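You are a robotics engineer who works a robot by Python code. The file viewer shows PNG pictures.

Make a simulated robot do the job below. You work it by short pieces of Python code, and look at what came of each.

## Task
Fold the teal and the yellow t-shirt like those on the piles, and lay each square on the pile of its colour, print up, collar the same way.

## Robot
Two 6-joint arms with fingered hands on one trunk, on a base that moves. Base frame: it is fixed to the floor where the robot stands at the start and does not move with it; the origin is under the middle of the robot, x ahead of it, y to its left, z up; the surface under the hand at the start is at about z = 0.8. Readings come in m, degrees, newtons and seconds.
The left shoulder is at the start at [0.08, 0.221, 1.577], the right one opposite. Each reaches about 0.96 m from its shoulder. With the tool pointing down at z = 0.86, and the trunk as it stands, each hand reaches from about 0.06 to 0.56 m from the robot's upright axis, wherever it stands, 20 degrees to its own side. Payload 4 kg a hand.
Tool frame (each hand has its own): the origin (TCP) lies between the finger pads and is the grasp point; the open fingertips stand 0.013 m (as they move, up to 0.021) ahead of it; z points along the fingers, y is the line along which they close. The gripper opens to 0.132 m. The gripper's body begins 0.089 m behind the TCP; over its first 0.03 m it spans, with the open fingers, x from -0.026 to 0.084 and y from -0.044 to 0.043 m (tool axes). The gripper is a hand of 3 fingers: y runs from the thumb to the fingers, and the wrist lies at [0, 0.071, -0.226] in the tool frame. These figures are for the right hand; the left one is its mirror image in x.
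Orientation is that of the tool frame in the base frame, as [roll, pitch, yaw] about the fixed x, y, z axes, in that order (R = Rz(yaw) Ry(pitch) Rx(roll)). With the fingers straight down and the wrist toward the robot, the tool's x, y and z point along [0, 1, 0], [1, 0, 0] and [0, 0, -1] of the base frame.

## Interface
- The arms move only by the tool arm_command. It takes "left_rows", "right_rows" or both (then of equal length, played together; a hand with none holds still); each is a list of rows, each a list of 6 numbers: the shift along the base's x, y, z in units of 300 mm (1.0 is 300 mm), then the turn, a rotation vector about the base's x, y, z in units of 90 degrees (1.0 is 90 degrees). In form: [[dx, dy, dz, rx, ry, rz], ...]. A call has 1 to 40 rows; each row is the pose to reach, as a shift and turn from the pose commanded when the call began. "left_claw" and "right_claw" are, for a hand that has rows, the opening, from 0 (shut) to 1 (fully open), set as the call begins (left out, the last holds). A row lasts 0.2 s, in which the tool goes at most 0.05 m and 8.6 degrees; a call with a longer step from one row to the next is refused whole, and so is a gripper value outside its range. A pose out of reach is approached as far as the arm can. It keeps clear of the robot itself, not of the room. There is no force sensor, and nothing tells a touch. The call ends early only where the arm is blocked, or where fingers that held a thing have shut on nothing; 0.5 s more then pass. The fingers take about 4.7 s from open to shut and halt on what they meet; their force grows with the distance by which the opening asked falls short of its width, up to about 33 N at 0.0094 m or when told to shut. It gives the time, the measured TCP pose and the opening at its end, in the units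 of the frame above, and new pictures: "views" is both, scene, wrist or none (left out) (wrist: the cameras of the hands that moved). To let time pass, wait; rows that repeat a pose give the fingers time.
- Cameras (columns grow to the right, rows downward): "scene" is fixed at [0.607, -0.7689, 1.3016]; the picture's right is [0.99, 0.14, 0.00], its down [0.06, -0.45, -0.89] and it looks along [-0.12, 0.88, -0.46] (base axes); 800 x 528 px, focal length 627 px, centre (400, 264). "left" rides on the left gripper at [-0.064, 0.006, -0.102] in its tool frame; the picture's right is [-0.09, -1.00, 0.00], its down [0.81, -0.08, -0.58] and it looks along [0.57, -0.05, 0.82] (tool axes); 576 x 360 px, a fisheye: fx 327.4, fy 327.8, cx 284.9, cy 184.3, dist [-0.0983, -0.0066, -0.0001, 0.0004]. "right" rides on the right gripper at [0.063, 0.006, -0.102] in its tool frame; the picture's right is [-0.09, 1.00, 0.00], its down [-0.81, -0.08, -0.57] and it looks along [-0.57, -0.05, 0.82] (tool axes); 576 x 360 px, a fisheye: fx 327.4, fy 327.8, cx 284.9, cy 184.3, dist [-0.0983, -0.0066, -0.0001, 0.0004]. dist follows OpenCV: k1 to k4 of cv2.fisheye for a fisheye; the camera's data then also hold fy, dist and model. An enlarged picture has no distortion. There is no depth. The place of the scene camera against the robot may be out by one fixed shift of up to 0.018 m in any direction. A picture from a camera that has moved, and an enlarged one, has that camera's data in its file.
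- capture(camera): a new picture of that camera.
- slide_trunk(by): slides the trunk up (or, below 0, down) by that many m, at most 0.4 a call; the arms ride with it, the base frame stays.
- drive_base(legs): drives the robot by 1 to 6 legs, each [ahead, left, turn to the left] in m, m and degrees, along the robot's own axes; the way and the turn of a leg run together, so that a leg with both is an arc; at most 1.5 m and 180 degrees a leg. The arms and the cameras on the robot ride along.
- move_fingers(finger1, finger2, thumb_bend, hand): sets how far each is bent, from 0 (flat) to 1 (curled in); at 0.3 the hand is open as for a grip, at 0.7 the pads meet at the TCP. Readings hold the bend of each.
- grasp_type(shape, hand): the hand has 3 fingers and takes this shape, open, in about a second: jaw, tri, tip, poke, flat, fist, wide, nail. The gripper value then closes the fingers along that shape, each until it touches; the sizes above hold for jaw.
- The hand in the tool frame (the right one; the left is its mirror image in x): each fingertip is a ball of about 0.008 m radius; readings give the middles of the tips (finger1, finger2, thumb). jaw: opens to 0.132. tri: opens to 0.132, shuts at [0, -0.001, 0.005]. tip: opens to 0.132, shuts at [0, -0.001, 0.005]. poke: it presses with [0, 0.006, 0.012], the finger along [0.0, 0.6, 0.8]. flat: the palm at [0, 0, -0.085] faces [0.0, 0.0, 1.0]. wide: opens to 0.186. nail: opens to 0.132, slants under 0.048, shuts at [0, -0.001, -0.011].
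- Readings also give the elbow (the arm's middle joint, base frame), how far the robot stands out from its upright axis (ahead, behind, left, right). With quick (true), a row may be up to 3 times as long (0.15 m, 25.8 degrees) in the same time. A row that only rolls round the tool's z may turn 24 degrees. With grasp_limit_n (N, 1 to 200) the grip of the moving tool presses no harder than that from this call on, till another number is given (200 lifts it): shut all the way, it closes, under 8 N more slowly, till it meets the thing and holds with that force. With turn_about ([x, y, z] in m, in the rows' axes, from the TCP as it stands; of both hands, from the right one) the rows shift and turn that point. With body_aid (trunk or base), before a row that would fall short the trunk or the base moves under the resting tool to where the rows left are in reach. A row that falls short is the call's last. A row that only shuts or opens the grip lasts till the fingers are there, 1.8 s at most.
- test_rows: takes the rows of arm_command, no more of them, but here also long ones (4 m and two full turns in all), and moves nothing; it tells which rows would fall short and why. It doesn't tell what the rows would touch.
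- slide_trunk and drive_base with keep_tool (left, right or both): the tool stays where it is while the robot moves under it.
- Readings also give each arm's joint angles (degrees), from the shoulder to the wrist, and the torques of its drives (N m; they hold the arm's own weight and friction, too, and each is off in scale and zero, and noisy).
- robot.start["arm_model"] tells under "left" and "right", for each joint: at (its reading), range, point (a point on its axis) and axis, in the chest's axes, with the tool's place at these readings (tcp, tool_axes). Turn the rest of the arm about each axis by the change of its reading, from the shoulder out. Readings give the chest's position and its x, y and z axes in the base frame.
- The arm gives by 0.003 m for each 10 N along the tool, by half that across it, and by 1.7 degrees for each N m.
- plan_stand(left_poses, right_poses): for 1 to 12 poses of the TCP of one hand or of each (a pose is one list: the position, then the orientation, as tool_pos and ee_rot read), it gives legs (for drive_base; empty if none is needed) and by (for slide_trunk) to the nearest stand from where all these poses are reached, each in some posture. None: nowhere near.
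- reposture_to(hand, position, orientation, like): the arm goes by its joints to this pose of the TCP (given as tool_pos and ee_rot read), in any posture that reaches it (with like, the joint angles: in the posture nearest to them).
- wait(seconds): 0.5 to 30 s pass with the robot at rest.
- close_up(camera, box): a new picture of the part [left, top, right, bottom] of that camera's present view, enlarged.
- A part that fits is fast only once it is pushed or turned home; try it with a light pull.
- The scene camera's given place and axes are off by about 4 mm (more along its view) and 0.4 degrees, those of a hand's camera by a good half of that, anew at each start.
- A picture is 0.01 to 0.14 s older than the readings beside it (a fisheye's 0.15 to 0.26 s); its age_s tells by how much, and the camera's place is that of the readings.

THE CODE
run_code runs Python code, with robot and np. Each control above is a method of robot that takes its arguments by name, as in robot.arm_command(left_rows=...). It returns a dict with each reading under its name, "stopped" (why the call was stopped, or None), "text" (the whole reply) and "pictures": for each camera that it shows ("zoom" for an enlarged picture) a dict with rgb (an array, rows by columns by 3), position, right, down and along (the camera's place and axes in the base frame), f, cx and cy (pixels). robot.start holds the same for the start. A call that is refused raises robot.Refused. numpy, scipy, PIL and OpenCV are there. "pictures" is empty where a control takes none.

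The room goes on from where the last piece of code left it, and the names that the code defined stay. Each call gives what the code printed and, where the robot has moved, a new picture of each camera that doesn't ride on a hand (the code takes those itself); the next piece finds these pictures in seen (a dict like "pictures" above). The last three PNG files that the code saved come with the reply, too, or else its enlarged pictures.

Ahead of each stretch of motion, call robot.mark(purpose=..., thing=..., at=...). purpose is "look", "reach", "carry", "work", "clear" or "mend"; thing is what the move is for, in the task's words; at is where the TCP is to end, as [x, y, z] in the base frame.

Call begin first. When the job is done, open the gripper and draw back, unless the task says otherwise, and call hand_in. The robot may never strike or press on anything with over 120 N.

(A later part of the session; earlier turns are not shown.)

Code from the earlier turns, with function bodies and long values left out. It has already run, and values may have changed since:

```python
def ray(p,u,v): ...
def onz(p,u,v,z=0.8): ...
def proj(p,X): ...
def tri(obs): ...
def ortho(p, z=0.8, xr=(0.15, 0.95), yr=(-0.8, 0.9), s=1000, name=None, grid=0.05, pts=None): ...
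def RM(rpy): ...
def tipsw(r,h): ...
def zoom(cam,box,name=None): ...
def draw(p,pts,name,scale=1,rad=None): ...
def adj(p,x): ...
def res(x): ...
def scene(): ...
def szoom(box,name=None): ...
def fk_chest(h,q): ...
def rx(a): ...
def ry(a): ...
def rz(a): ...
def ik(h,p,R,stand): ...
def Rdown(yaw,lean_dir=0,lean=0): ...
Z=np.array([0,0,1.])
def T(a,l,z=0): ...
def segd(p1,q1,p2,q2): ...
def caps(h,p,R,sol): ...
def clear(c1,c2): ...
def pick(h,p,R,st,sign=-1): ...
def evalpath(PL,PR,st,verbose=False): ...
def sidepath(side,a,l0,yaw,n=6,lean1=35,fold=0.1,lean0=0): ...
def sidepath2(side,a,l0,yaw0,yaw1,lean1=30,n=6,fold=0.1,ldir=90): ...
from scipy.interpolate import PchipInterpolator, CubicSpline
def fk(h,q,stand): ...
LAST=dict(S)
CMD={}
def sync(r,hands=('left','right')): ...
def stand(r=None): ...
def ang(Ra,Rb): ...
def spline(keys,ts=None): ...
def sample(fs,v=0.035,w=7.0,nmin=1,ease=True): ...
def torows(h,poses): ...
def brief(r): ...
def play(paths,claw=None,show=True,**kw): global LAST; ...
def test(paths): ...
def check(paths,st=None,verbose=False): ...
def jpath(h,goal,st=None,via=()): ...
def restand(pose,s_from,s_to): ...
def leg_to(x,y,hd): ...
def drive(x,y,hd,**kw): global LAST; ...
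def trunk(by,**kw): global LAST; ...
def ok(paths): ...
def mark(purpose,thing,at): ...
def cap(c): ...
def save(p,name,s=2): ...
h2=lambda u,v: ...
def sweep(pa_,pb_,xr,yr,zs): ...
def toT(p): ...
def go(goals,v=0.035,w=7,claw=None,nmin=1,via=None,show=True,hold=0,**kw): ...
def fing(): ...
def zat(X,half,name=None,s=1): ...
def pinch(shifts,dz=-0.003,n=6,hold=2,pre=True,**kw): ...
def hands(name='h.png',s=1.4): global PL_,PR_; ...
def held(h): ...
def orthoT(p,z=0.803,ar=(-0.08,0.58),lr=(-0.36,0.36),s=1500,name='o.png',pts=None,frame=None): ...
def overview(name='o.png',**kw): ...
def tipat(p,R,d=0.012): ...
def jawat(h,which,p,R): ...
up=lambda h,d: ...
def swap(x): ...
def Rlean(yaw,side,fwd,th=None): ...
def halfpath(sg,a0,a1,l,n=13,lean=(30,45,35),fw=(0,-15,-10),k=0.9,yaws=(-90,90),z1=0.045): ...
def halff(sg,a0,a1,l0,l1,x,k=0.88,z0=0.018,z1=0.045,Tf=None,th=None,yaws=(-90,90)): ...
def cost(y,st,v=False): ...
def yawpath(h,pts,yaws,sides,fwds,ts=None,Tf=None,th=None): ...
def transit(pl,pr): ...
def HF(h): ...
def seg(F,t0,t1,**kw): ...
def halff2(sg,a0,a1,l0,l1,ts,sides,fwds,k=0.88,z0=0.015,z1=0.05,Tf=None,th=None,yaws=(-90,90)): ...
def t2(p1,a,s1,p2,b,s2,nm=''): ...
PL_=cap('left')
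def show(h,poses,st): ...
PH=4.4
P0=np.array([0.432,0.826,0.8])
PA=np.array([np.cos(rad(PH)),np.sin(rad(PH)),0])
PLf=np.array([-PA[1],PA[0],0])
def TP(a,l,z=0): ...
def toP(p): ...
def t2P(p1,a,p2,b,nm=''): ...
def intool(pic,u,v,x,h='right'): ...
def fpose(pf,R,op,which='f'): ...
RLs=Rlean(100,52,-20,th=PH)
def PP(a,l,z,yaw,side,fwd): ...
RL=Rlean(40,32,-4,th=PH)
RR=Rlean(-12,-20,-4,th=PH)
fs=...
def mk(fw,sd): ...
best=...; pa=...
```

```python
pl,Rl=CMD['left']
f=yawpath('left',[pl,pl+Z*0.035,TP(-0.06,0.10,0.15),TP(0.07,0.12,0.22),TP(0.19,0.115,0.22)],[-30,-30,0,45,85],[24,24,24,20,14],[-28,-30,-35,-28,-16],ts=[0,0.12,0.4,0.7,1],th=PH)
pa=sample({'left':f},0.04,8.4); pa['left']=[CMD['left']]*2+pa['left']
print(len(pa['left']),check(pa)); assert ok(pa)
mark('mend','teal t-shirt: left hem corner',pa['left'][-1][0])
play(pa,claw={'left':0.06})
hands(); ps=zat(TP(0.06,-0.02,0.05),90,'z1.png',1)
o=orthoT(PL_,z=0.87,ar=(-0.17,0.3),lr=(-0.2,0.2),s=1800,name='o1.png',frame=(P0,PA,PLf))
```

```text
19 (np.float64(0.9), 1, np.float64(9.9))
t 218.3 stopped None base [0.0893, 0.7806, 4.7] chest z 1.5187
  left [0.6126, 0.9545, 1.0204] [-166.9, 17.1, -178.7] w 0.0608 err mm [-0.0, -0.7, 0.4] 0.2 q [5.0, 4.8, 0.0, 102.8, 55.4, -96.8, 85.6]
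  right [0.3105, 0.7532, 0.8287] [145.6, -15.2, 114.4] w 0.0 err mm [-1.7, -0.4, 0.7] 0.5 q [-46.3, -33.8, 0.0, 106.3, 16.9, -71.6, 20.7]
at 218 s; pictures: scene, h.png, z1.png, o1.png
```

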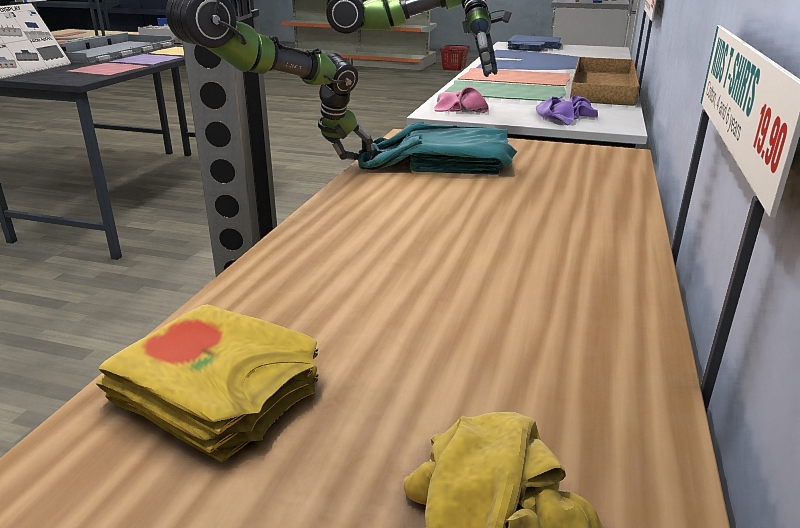

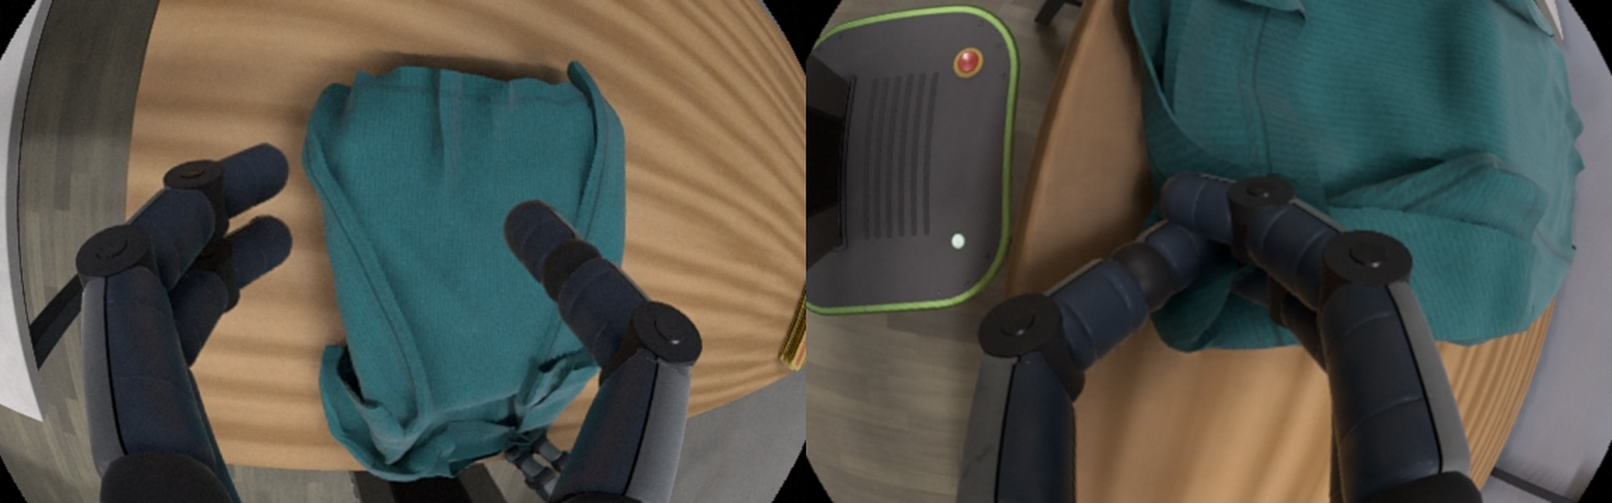

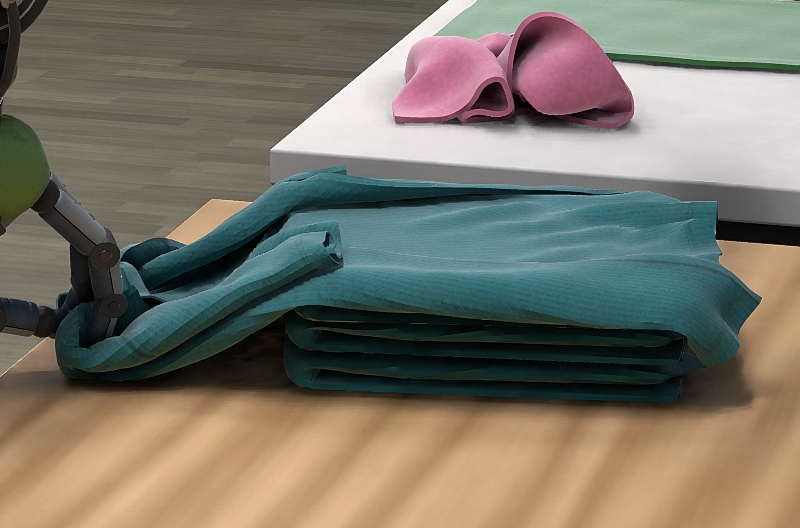

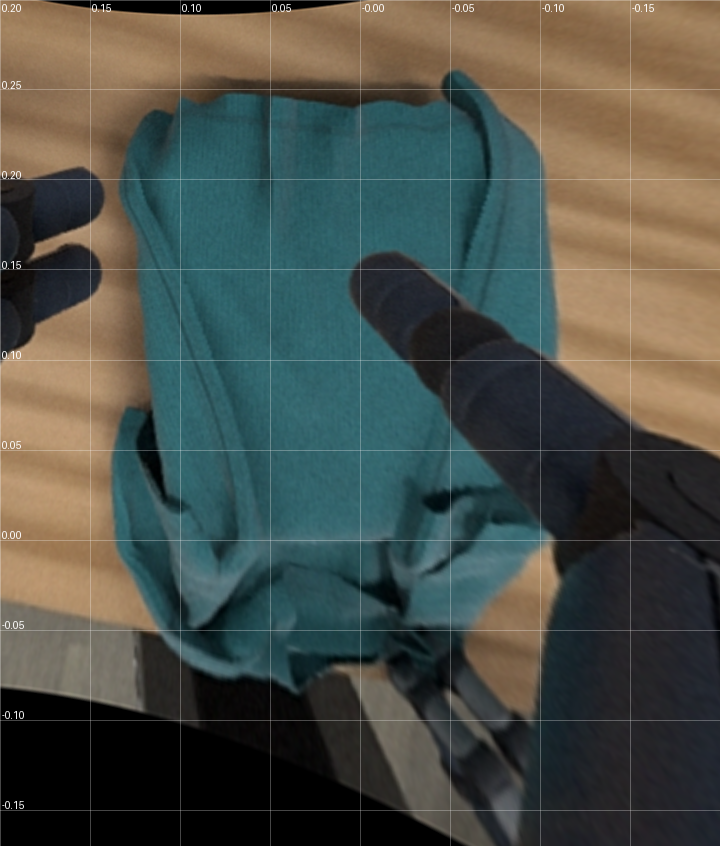

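```python
zl7=zoom('left',[210,220,440,360],'z2.png')
zl8=zoom('left',[200,20,470,290],'z3.png')
ps=zat(TP(-0.03,-0.02,0.05),50,'z1.png',1)
```

```text
at 218 s; pictures: z2.png, z3.png, z1.png
```

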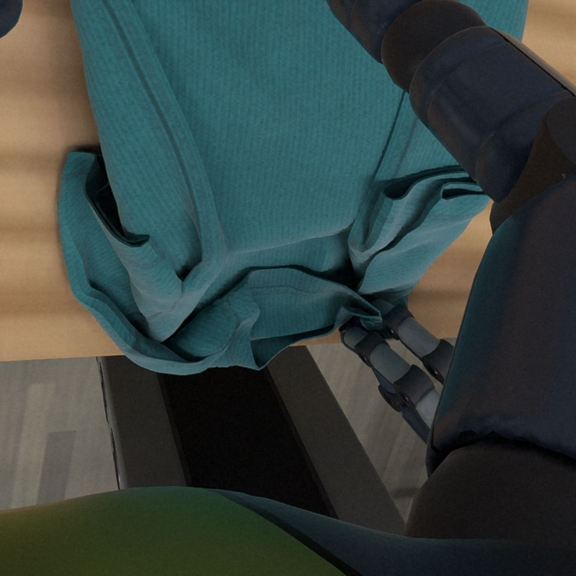

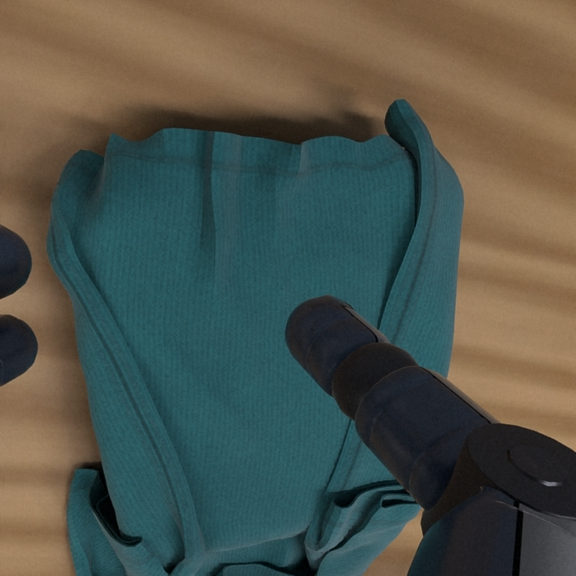

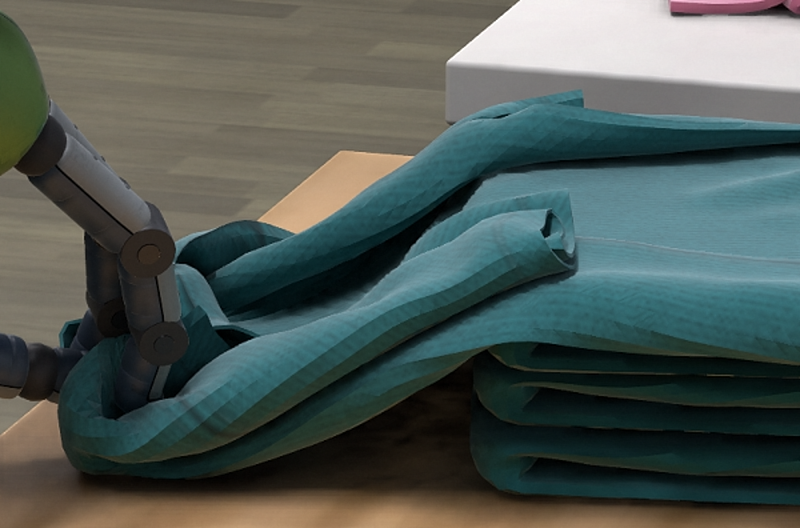

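```python
mark('mend','teal t-shirt: left hem corner',TP(0.222,0.15,0.075))
trunk(-0.05,keep_tool='right')
f=yawpath('left',[CMD['left'][0],TP(0.21,0.145,0.12),TP(0.218,0.15,0.078)],[85,92,97],[14,32,44],[-16,-17,-19],th=PH)
pa=sample({'left':f},0.03,7); print(len(pa['left']),check(pa)); assert ok(pa)
play(pa,claw={'left':0.075})
hands(); zl9=zoom('left',[170,50,430,310],'z2.png')
```

```text
t 219.7 stopped None base [0.0893, 0.7806, 4.7] chest z 1.4697
  left [0.613, 0.9546, 0.9703] [-166.9, 17.2, -178.7] w 0.0608 err mm [0.0, 0.0, 0.0] 0.0 q [5.0, 4.9, 0.0, 102.6, 55.4, -96.7, 85.5]
  right [0.3106, 0.7531, 0.8289] [145.6, -15.2, 114.4] w 0.0 err mm [0.0, 0.0, 0.0] 0.0 q [-46.2, -36.4, 0.0, 116.2, 16.4, -78.5, 22.8]
6 (np.float64(19.2), 1, np.float64(11.0))
t 221.9 stopped None base [0.0893, 0.7806, 4.7] chest z 1.4698
  left [0.6375, 0.9927, 0.8779] [-133.4, 11.7, -163.5] w 0.0756 err mm [-0.3, 0.4, -0.1] 0.4 q [19.7, 14.9, 0.0, 58.0, 84.6, -96.0, 60.6]
  right [0.3105, 0.7533, 0.8283] [145.6, -15.2, 114.4] w 0.0 err mm [-0.1, 0.2, -0.6] 0.0 q [-46.2, -36.4, 0.0, 116.1, 16.4, -78.4, 22.8]
at 222 s; pictures: scene, h.png, z2.png
```

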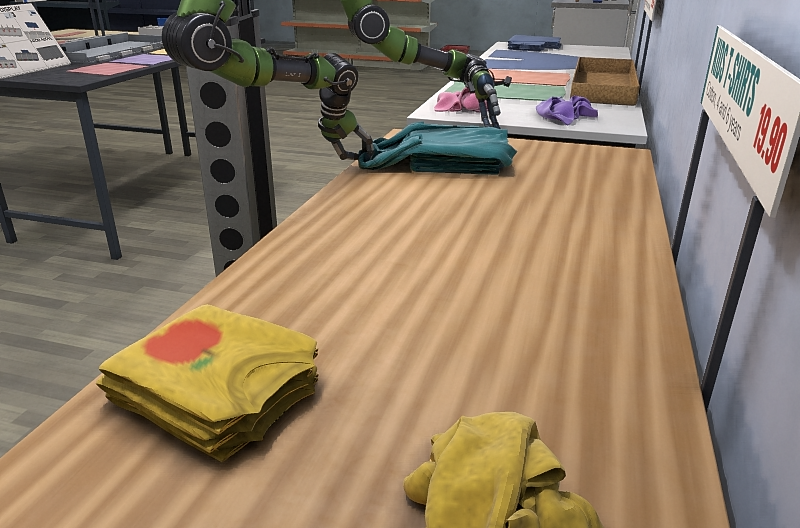

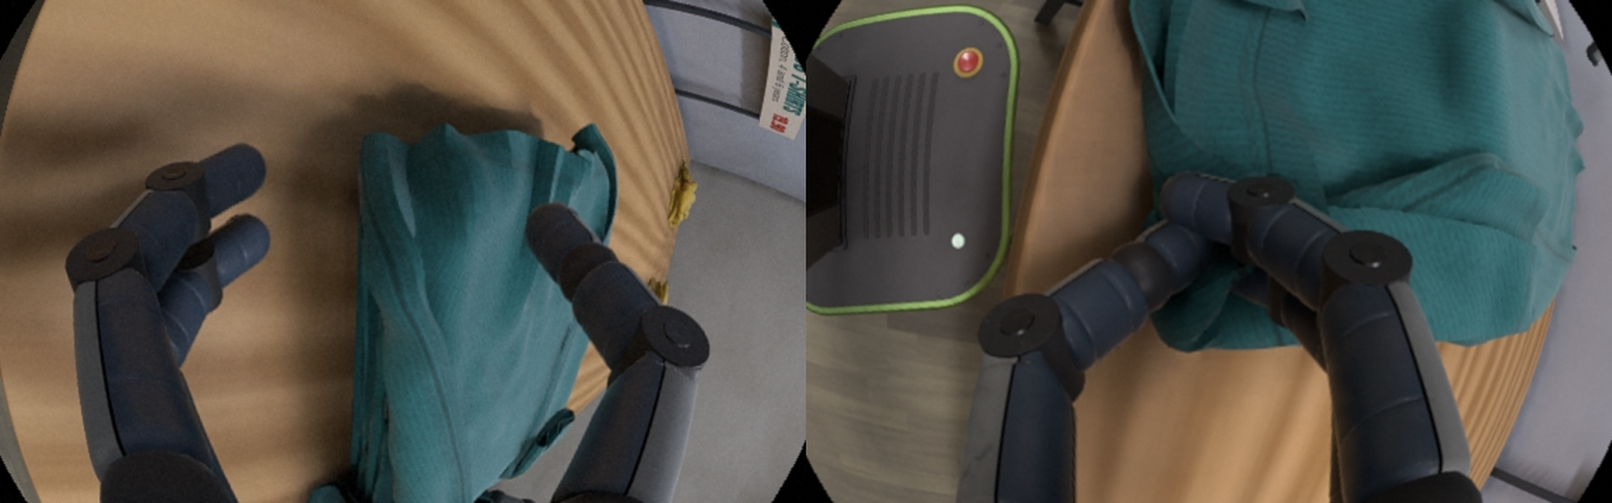

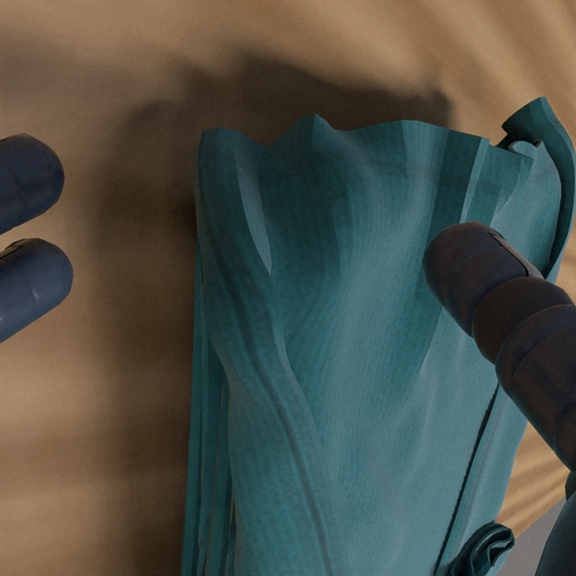

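```python
t2P(zl9,(212,128),zl8,(80,150),'L corner')
t2P(zl9,(317,113),zl8,(113,134),'hem peak')
t2P(zl9,(268,148),zl8,(103,156),'hem valley')
t2P(zl9,(410,120),zl8,(168,128),'hem 3')
t2P(zl9,(488,138),zl8,(213,131),'hem 4')
t2P(zl9,(543,97),zl8,(402,99),'R corner')
t2P(zl9,(250,335),zl8,(55,260),'seam')
for q in ((200,150),(197,220),(205,320),(228,390)):
    print(q,[np.round(toP(onz(zl9,*q,z)),3)[:2].tolist() for z in (0.815,0.825,0.835,0.85)])
```

```text
L corner [0.241 0.109 0.022] [0.0007 0.0007]
hem peak [0.247 0.095 0.049] [0. 0.]
hem valley [0.237 0.099 0.036] [0.0008 0.0008]
hem 3 [0.248 0.07  0.064] [0.0004 0.0004]
hem 4 [0.245 0.053 0.081] [0.0004 0.0004]
R corner [ 0.262 -0.066  0.054] [0.0006 0.0006]
seam [0.19  0.129 0.061] [0.0022 0.0022]
(200, 150) [[0.233, 0.107], [0.234, 0.116], [0.235, 0.125], [0.237, 0.139]]
(197, 220) [[0.211, 0.106], [0.214, 0.116], [0.216, 0.125], [0.221, 0.139]]
(205, 320) [[0.176, 0.1], [0.181, 0.109], [0.186, 0.119], [0.194, 0.134]]
(228, 390) [[0.144, 0.085], [0.152, 0.096], [0.159, 0.106], [0.17, 0.123]]
at 222 s; pictures: none, as the robot has not moved
```

```python
a0=0.227
l1=fpose(TP(a0,0.150,0.020),RLs,0.075); l2=fpose(TP(a0,0.134,0.0125),RLs,0.075); l3=fpose(TP(a0,0.107,0.0125),RLs,0.075)
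pa=sample({'left':spline([CMD['left'],l1,l2,l3],[0,0.45,0.68,1])},0.016,5); print(len(pa['left']),check(pa)); assert ok(pa)
play(pa)
hands()
```

```text
6 (np.float64(18.6), 1, np.float64(10.0))
t 223.6 stopped None base [0.0893, 0.7806, 4.7] chest z 1.4698
  left [0.6511, 0.9272, 0.8522] [-125.2, 8.6, -160.9] w 0.076 err mm [-0.2, -0.2, -0.0] 0.6 q [12.8, 19.8, 0.0, 39.9, 94.5, -91.8, 51.0]
  right [0.3106, 0.7532, 0.8282] [145.6, -15.2, 114.4] w 0.0 err mm [0.0, 0.1, -0.7] 0.0 q [-46.3, -36.4, 0.0, 116.1, 16.4, -78.4, 22.8]
at 224 s; pictures: scene, h.png
```

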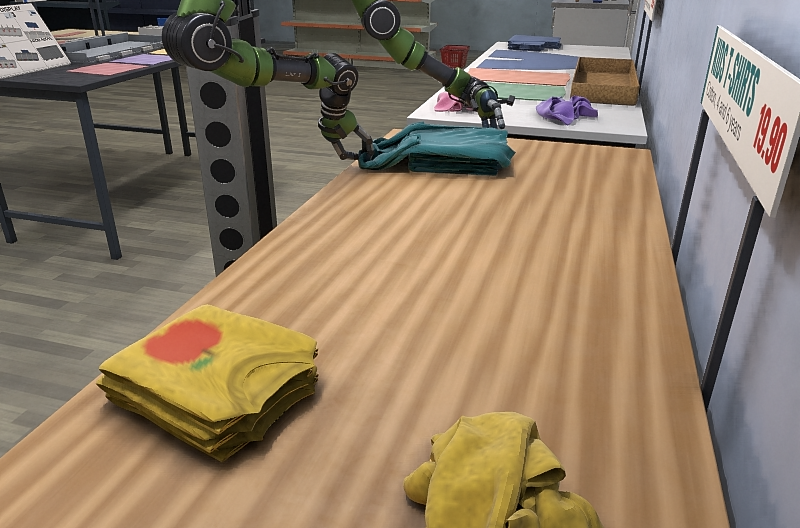

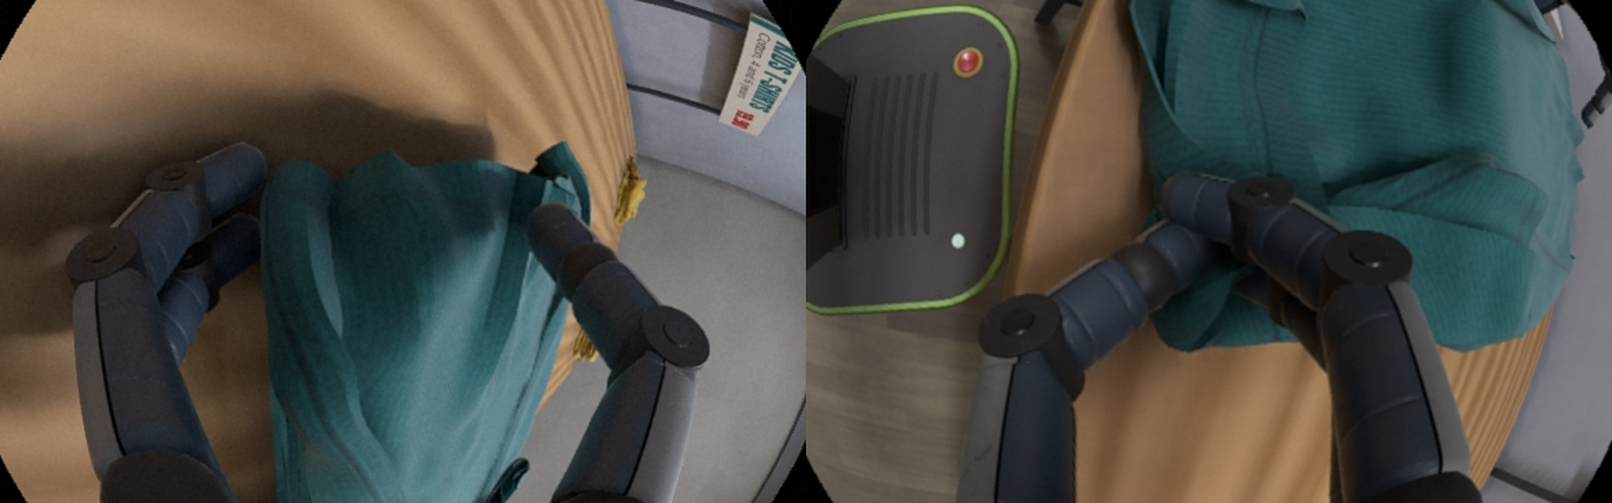

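```python
ps2=zat(TP(0.06,-0.02,0.05),90,'z1.png',1)
print(np.round(toP(onz(ps2,681,403,0.8)),3),np.round(toP(onz(ps2,300,392,0.8)),3))
```

```text
[ 0.219 -0.102  0.   ] [ 0.006 -0.1    0.   ]
at 224 s; pictures: z1.png
```

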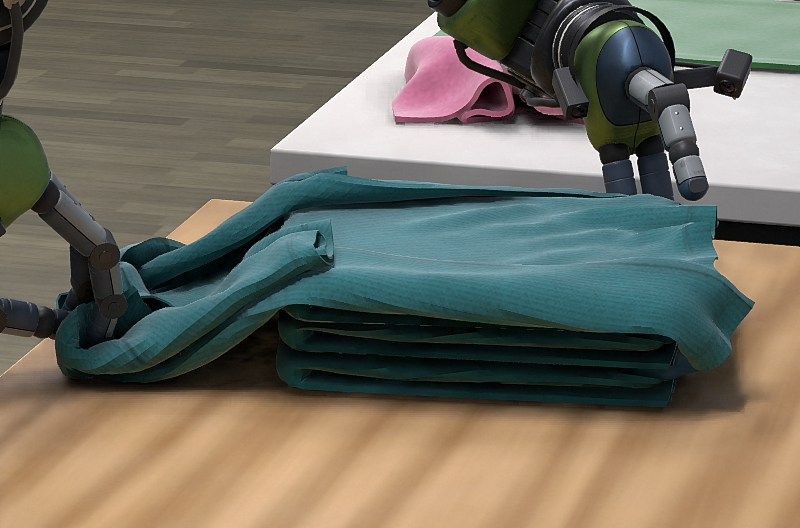

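```python
ks=[0,1,3,6,9,13,15]; fl=PchipInterpolator(ks,[[0.227,0.107,0.0125],[0.229,0.111,0.016],[0.229,0.113,0.031],[0.228,0.119,0.046],[0.227,0.125,0.055],[0.226,0.128,0.059],[0.226,0.128,0.059]])
PLs=[fpose(TP(*fl(i)),RLs,max(0.075-0.0056*i,0.004)) for i in range(1,16)]
pa={'left':PLs}; assert ok(pa)
play(pa,claw={'left':0})
print(held('left'),held('right'))
hands()
```

```text
t 227.3 stopped None base [0.0893, 0.7806, 4.7] chest z 1.4698
  left [0.6459, 0.969, 0.87] [-125.2, 8.6, -160.9] w 0.0065 err mm [-0.5, 0.1, 0.1] 0.6 q [18.1, 19.2, 0.0, 44.4, 92.3, -96.2, 55.2]
  right [0.3104, 0.7532, 0.8283] [145.6, -15.2, 114.4] w 0.0 err mm [-0.2, 0.1, -0.6] 0.0 q [-46.3, -36.4, 0.0, 116.1, 16.4, -78.4, 22.8]
0.0251 0.0048
at 227 s; pictures: scene, h.png
```

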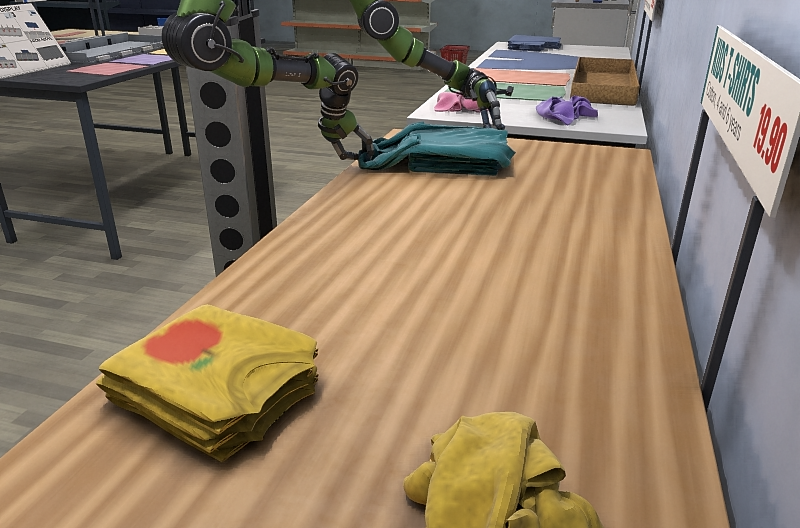

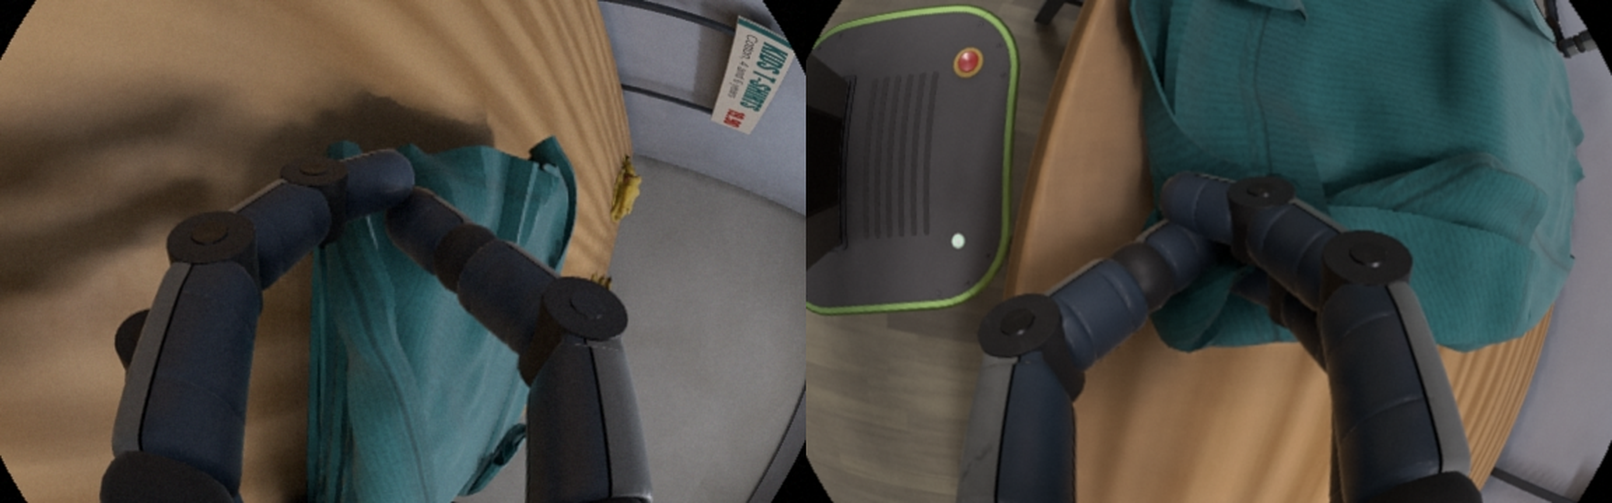

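```python
print(LAST['left_fingertips'],LAST['left_bend'])
print([np.round(toP(x),3) for x in tipsw(LAST,'left')])
z=zoom('left',[170,60,370,260],'z2.png')
ps2=zat(TP(0.06,-0.02,0.05),90,'z1.png',1)
r=robot.wait(seconds=0.5) if False else None
```

```text
[[-0.0127, 0.0056, 0.0052], [0.0117, 0.0337, 0.0045], [0.0001, -0.0054, 0.004]] [0.71, 0.55, 0.7]
[array([0.238, 0.129, 0.064]), array([0.213, 0.14 , 0.038]), array([0.226, 0.12 , 0.072])]
at 227 s; pictures: z2.png, z1.png
```

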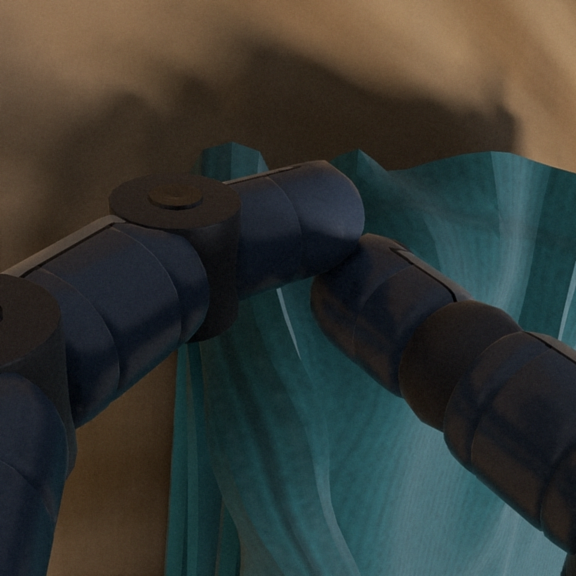

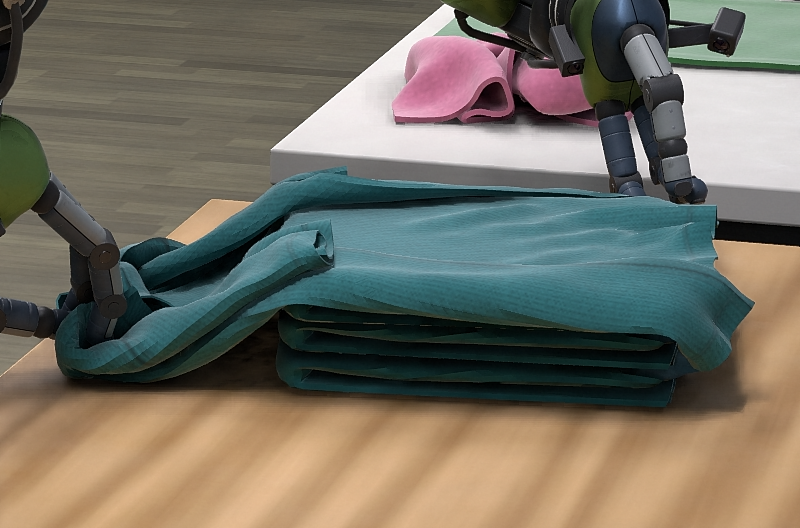

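```python
PLa=PL_; za=z
RLt=Rlean(92,30,-14,th=PH)
g=fpose(TP(0.20,0.112,0.082),RLt,0.03,'t')
go({'left':g},v=0.012,w=5,claw={'left':0.03},nmin=6)
hands(); zb=zoom('left',[190,60,410,280],'z2.png')
za2=za; save(za,'z3.png',1)
```

```text
t 229.2 stopped None base [0.0893, 0.7806, 4.7] chest z 1.4698
  left [0.6209, 0.9755, 0.8736] [-149.2, 12.0, -170.2] w 0.0285 err mm [0.1, -0.1, 0.3] 0.4 q [14.0, 9.3, 0.0, 74.0, 70.8, -92.5, 69.3]
  right [0.3105, 0.7531, 0.8282] [145.6, -15.2, 114.4] w 0.0 err mm [-0.1, 0.0, -0.7] 0.0 q [-46.2, -36.4, 0.0, 116.1, 16.4, -78.4, 22.7]
at 229 s; pictures: scene, h.png, z2.png, z3.png
```

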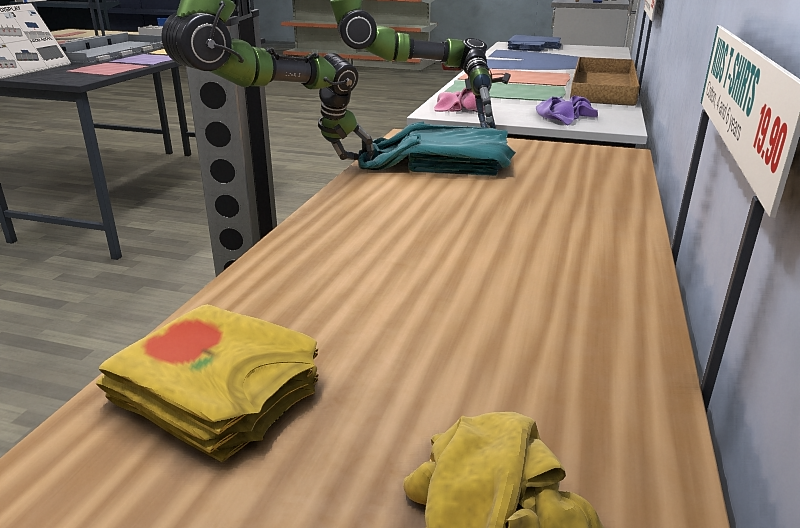

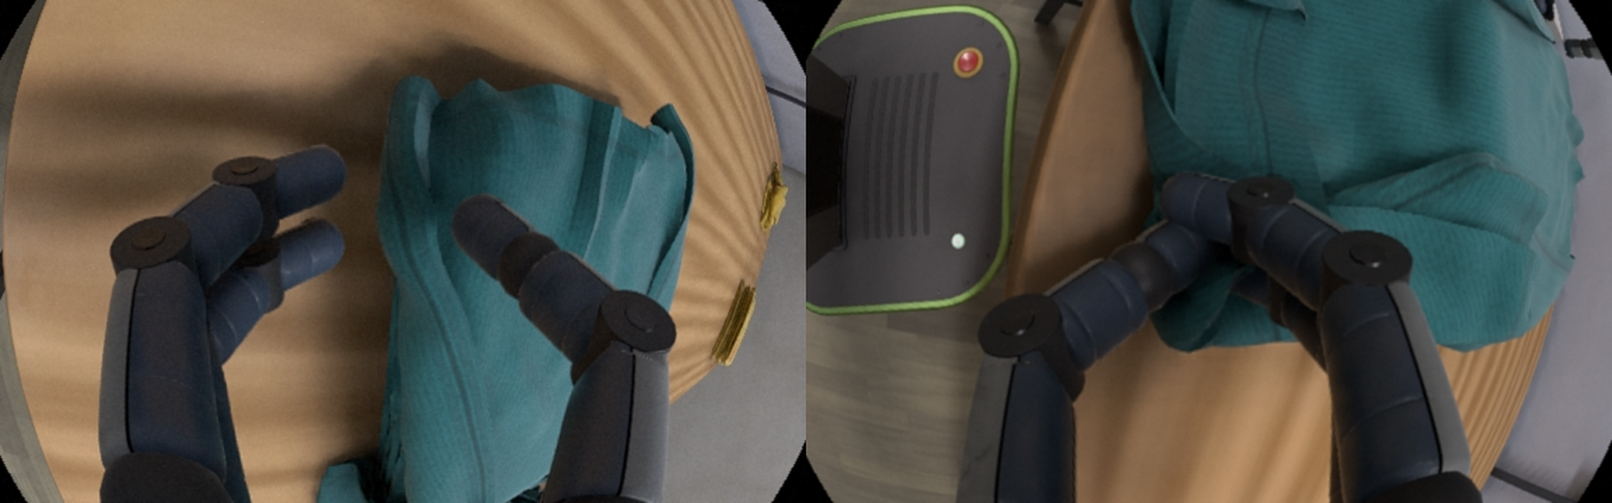

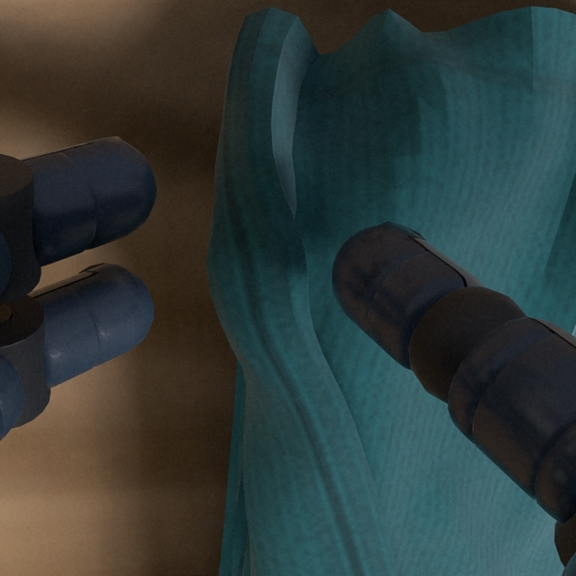

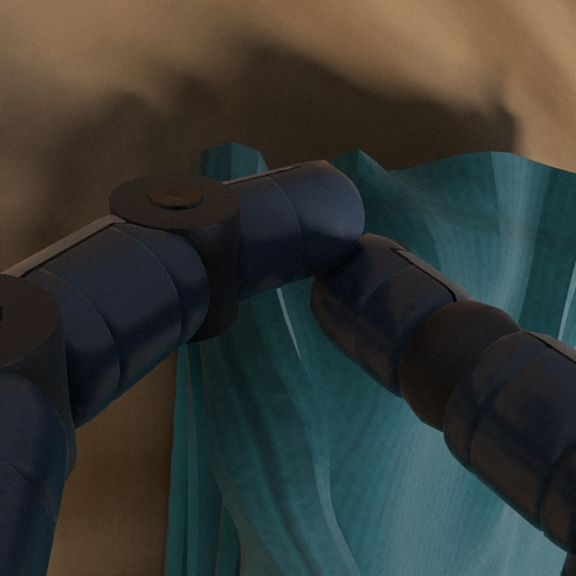

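```python
t2P(zb,(272,8),za,(232,143),'corner')
t2P(zb,(388,9),za,(357,149),'peak')
t2P(zb,(295,215),za,(300,358),'edge tip of light strip')
t2P(zb,(532,7),za,(492,152),'hem3')
for q in ((210,260),(215,170),(297,220),(310,320),(240,360),(285,120)):
    print(q,[np.round(toP(onz(zb,*q,z)),3)[:2].tolist() for z in (0.83,0.84,0.85,0.86)])
for q in ((190,345),(205,400),(222,470),(300,358),(325,460)):
    print('a',q,[np.round(toP(onz(za,*q,z)),3)[:2].tolist() for z in (0.83,0.84,0.85,0.86)])
```

```text
corner [0.243 0.103 0.028] [0.0008 0.0008]
peak [0.244 0.086 0.044] [0.0008 0.0008]
edge tip of light strip [0.208 0.109 0.053] [0.0026 0.0026]
hem3 [0.246 0.065 0.063] [0.0009 0.0009]
(210, 260) [[0.19, 0.116], [0.193, 0.122], [0.197, 0.127], [0.2, 0.133]]
(215, 170) [[0.21, 0.116], [0.212, 0.122], [0.214, 0.127], [0.216, 0.133]]
(297, 220) [[0.197, 0.093], [0.2, 0.1], [0.203, 0.108], [0.206, 0.115]]
(310, 320) [[0.171, 0.086], [0.176, 0.094], [0.181, 0.102], [0.186, 0.11]]
(240, 360) [[0.164, 0.106], [0.169, 0.112], [0.174, 0.119], [0.18, 0.125]]
(285, 120) [[0.22, 0.099], [0.221, 0.106], [0.223, 0.113], [0.224, 0.12]]
a (190, 345) [[0.207, 0.112], [0.212, 0.123], [0.216, 0.134], [0.221, 0.145]]
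a (205, 400) [[0.194, 0.107], [0.2, 0.118], [0.206, 0.13], [0.212, 0.141]]
a (222, 470) [[0.177, 0.1], [0.184, 0.112], [0.192, 0.124], [0.2, 0.136]]
a (300, 358) [[0.197, 0.076], [0.203, 0.09], [0.208, 0.104], [0.214, 0.119]]
a (325, 460) [[0.167, 0.06], [0.175, 0.076], [0.184, 0.092], [0.192, 0.108]]
at 229 s; pictures: none, as the robot has not moved
```

```python
RLt=Rlean(95,42,-17,th=PH)
g=fpose(TP(0.208,0.099,0.0635),RLt,0.036,'t')
print([np.round(toP(g[0]+g[1]@[x,0.026,0.005]),3).tolist() for x in (-0.012,0.012)])
go({'left':g},v=0.012,w=4,claw={'left':0.036},nmin=4)
p,R=CMD['left']
pa={'left':[(p-R[:,1]*0.013*min(i/6,1)+Z*0.002*min(i/6,1),R) for i in range(1,10)]}
play(pa,claw={'left':0})
print(held('left'),LAST['left_bend'])
hands()
```

```text
[[0.221, 0.139, 0.029], [0.198, 0.135, 0.024]]
t 230.8 stopped None base [0.0893, 0.7806, 4.7] chest z 1.4698
  left [0.6289, 0.9647, 0.852] [-135.5, 11.9, -165.5] w 0.0372 err mm [-0.6, 1.7, 4.0] 0.5 q [16.3, 14.1, 0.0, 55.7, 83.0, -93.2, 57.4]
  right [0.3098, 0.7533, 0.8282] [145.7, -15.1, 114.3] w 0.0 err mm [-0.8, 0.2, -0.7] 0.2 q [-46.2, -36.4, 0.0, 116.0, 16.4, -78.4, 22.7]
t 232.8 stopped None base [0.0893, 0.7805, 4.7] chest z 1.4698
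  left [0.6293, 0.953, 0.8591] [-136.3, 11.6, -165.6] w 0.0099 err mm [-0.7, -0.5, 0.3] 0.6 q [14.7, 12.3, 0.0, 59.9, 83.0, -91.8, 60.2]
  right [0.3105, 0.7531, 0.8283] [145.6, -15.2, 114.4] w 0.0 err mm [-0.1, 0.0, -0.6] 0.0 q [-46.2, -36.4, 0.0, 116.1, 16.4, -78.4, 22.7]
0.0123 [0.76, 0.75, 0.62]
at 233 s; pictures: scene, h.png
```

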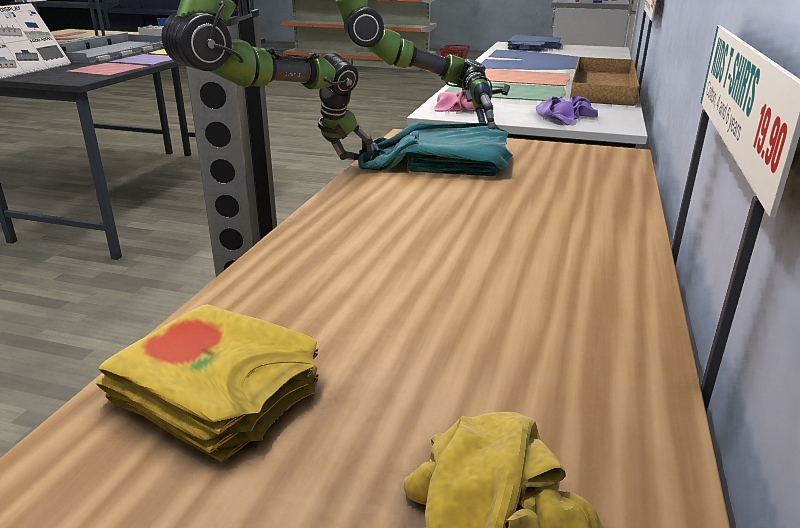

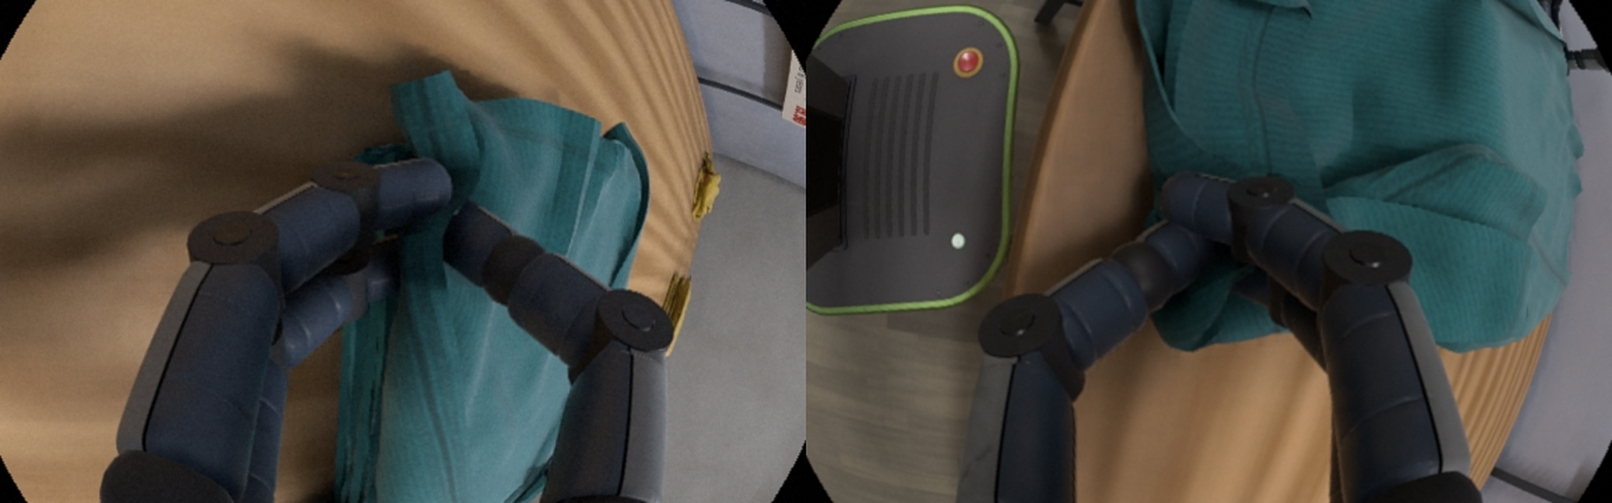

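```python
print([np.round(toP(x),3) for x in tipsw(LAST,'left')])
z=zoom('left',[220,40,420,240],'z2.png')
ps2=zat(TP(0.06,-0.02,0.05),90,'z1.png',1)
```

```text
[array([0.218, 0.109, 0.064]), array([0.196, 0.105, 0.058]), array([0.206, 0.099, 0.07 ])]
at 233 s; pictures: z2.png, z1.png
```

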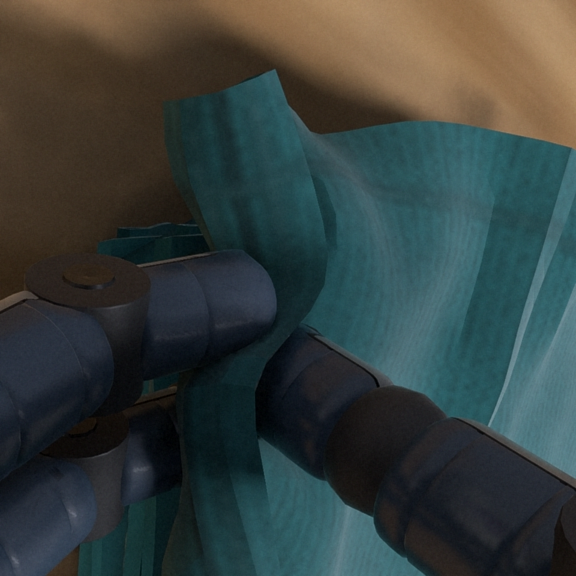

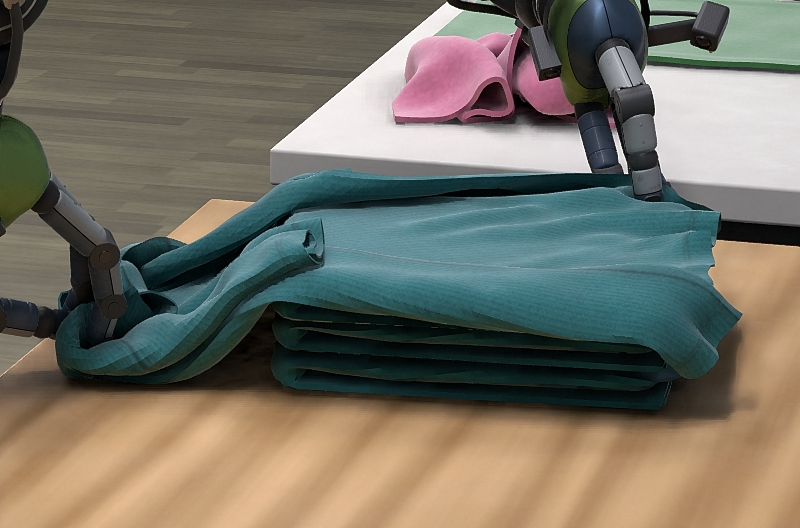

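```python
pr,Rr=CMD['right']
fr=yawpath('right',[pr,pr+Z*0.035,TP(-0.06,-0.10,0.15),TP(0.08,-0.125,0.19),TP(0.215,-0.115,0.135)],[15,15,-10,-50,-85],[-24,-24,-26,-24,-20],[-28,-32,-40,-32,-16],ts=[0,0.12,0.4,0.7,1],th=PH)
fl=yawpath('left',[CMD['left'][0],TP(0.208,0.108,0.082),TP(0.208,0.112,0.088),TP(0.208,0.112,0.088)],[95,94,92,92],[42,38,34,34],[-17,-16,-15,-15],ts=[0,0.2,0.4,1],th=PH)
pa=sample({'right':fr,'left':fl},0.04,8.4)
for h in pa: pa[h]=[CMD[h]]*2+pa[h]
print(len(pa['left']),check(pa)); assert ok(pa)
mark('mend','teal t-shirt: right hem corner',pa['right'][-1][0])
play(pa,claw={'right':0.036}); print(held('left'))
hands(); ps2=zat(TP(0.10,-0.02,0.05),75,'z1.png',1); zr7=zoom('right',[140,30,400,290],'z3.png')
```

```text
18 (np.float64(9.0), np.float64(0.162), np.float64(14.5))
t 238.0 stopped None base [0.0893, 0.7806, 4.7] chest z 1.4698
  left [0.6302, 0.9534, 0.8884] [-144.9, 12.7, -169.4] w 0.0095 err mm [-0.6, -0.2, 0.4] 0.3 q [12.3, 9.3, 0.0, 74.3, 75.2, -91.4, 69.7]
  right [0.655, 0.7282, 0.9343] [-161.0, -17.0, 6.5] w 0.0357 err mm [-0.2, 0.4, -0.7] 0.4 q [2.3, 7.3, 0.0, 91.5, 60.0, -89.1, 80.9]
0.0112
at 238 s; pictures: scene, h.png, z1.png, z3.png
```

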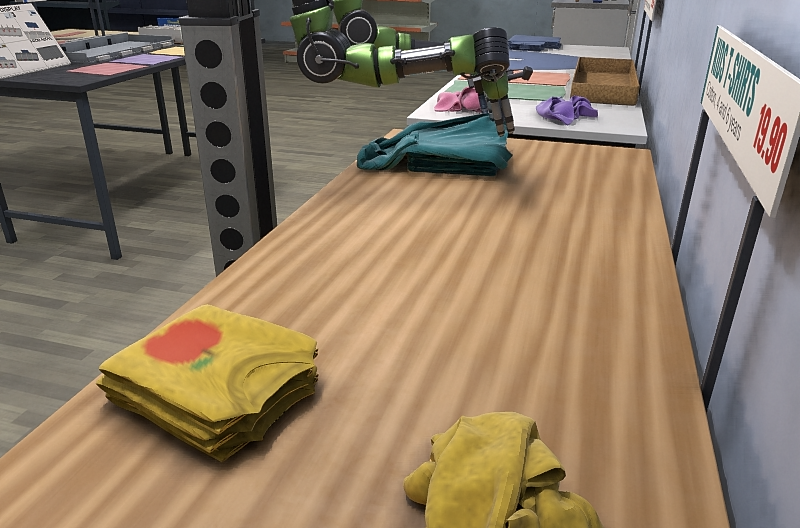

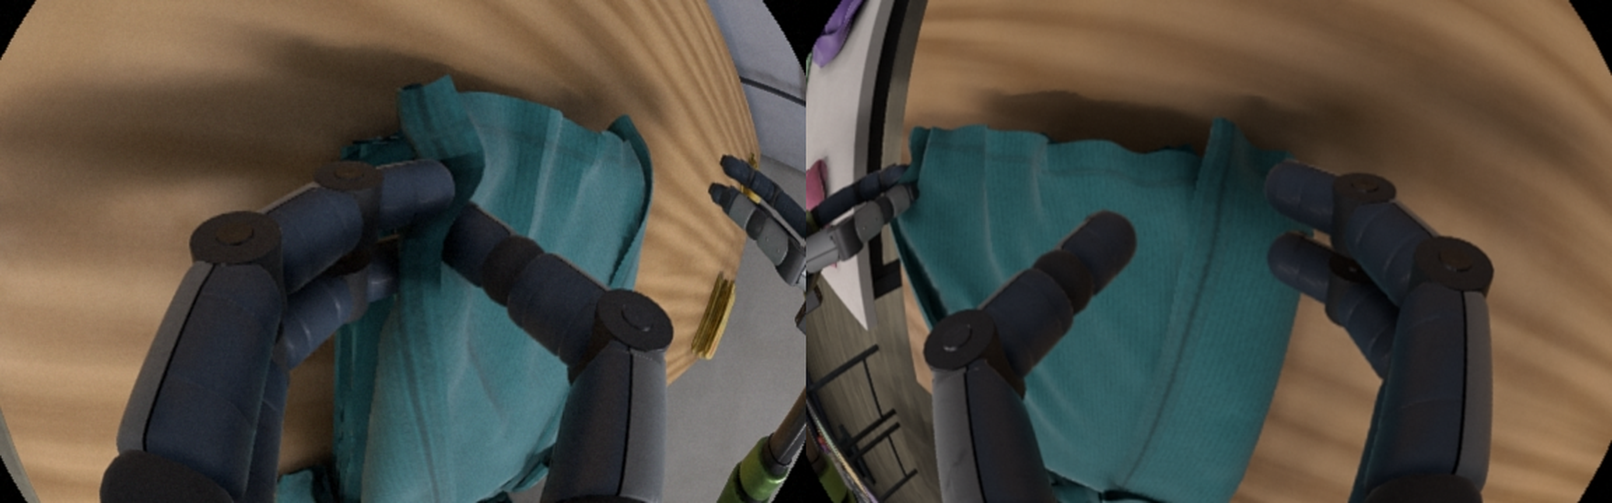

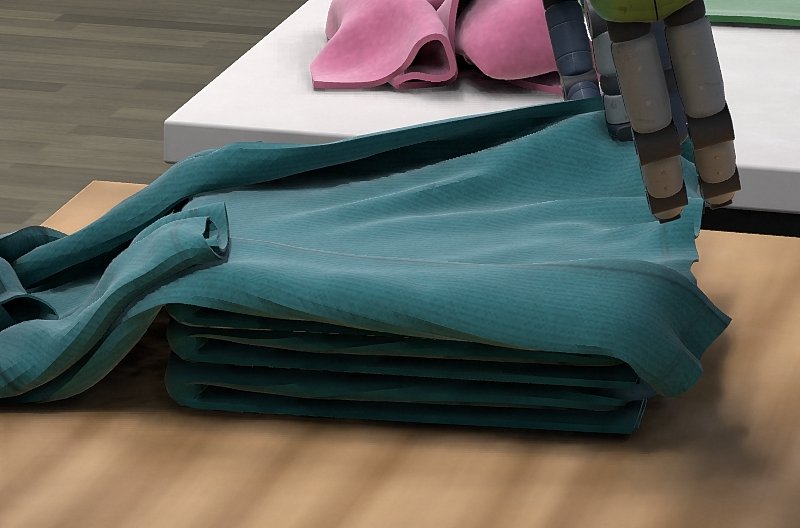

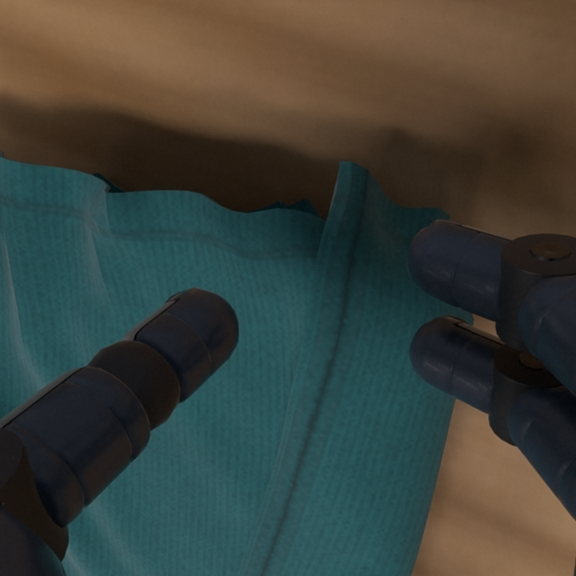

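```python
t2P(zr7,(345,161),ps2,(731,319),'R seam corner')
t2P(zr7,(345,161),PL_,(625/1.4,115/1.4),'R seam corner')
t2P(zr7,(447,211),ps2,(700,383),'R fold at hem')
t2P(zr7,(325,235),ps2,(696,281),'seam at crest')
t2P(zr7,(335,340),ps2,(640,263),'seam 2')
print('pile far-right',np.round(toP(onz(ps2,638,436,0.8)),3),'near-right',np.round(toP(onz(ps2,180,409,0.8)),3))
o=orthoT(PR_,z=0.87,ar=(-0.05,0.3),lr=(-0.2,0.2),s=1800,name='o1.png',frame=(P0,PA,PLf))
```

```text
R seam corner [ 0.246 -0.089  0.048] [0.0041 0.0041]
R seam corner [ 0.245 -0.089  0.051] [0.0033 0.0033]
R fold at hem [ 0.231 -0.121  0.028] [0.0042 0.0042]
seam at crest [ 0.226 -0.091  0.068] [0.0061 0.0061]
seam 2 [ 0.199 -0.101  0.08 ] [0.0074 0.0074]
pile far-right [ 0.209 -0.118  0.   ] near-right [-0.004 -0.095  0.   ]
at 238 s; pictures: o1.png
```

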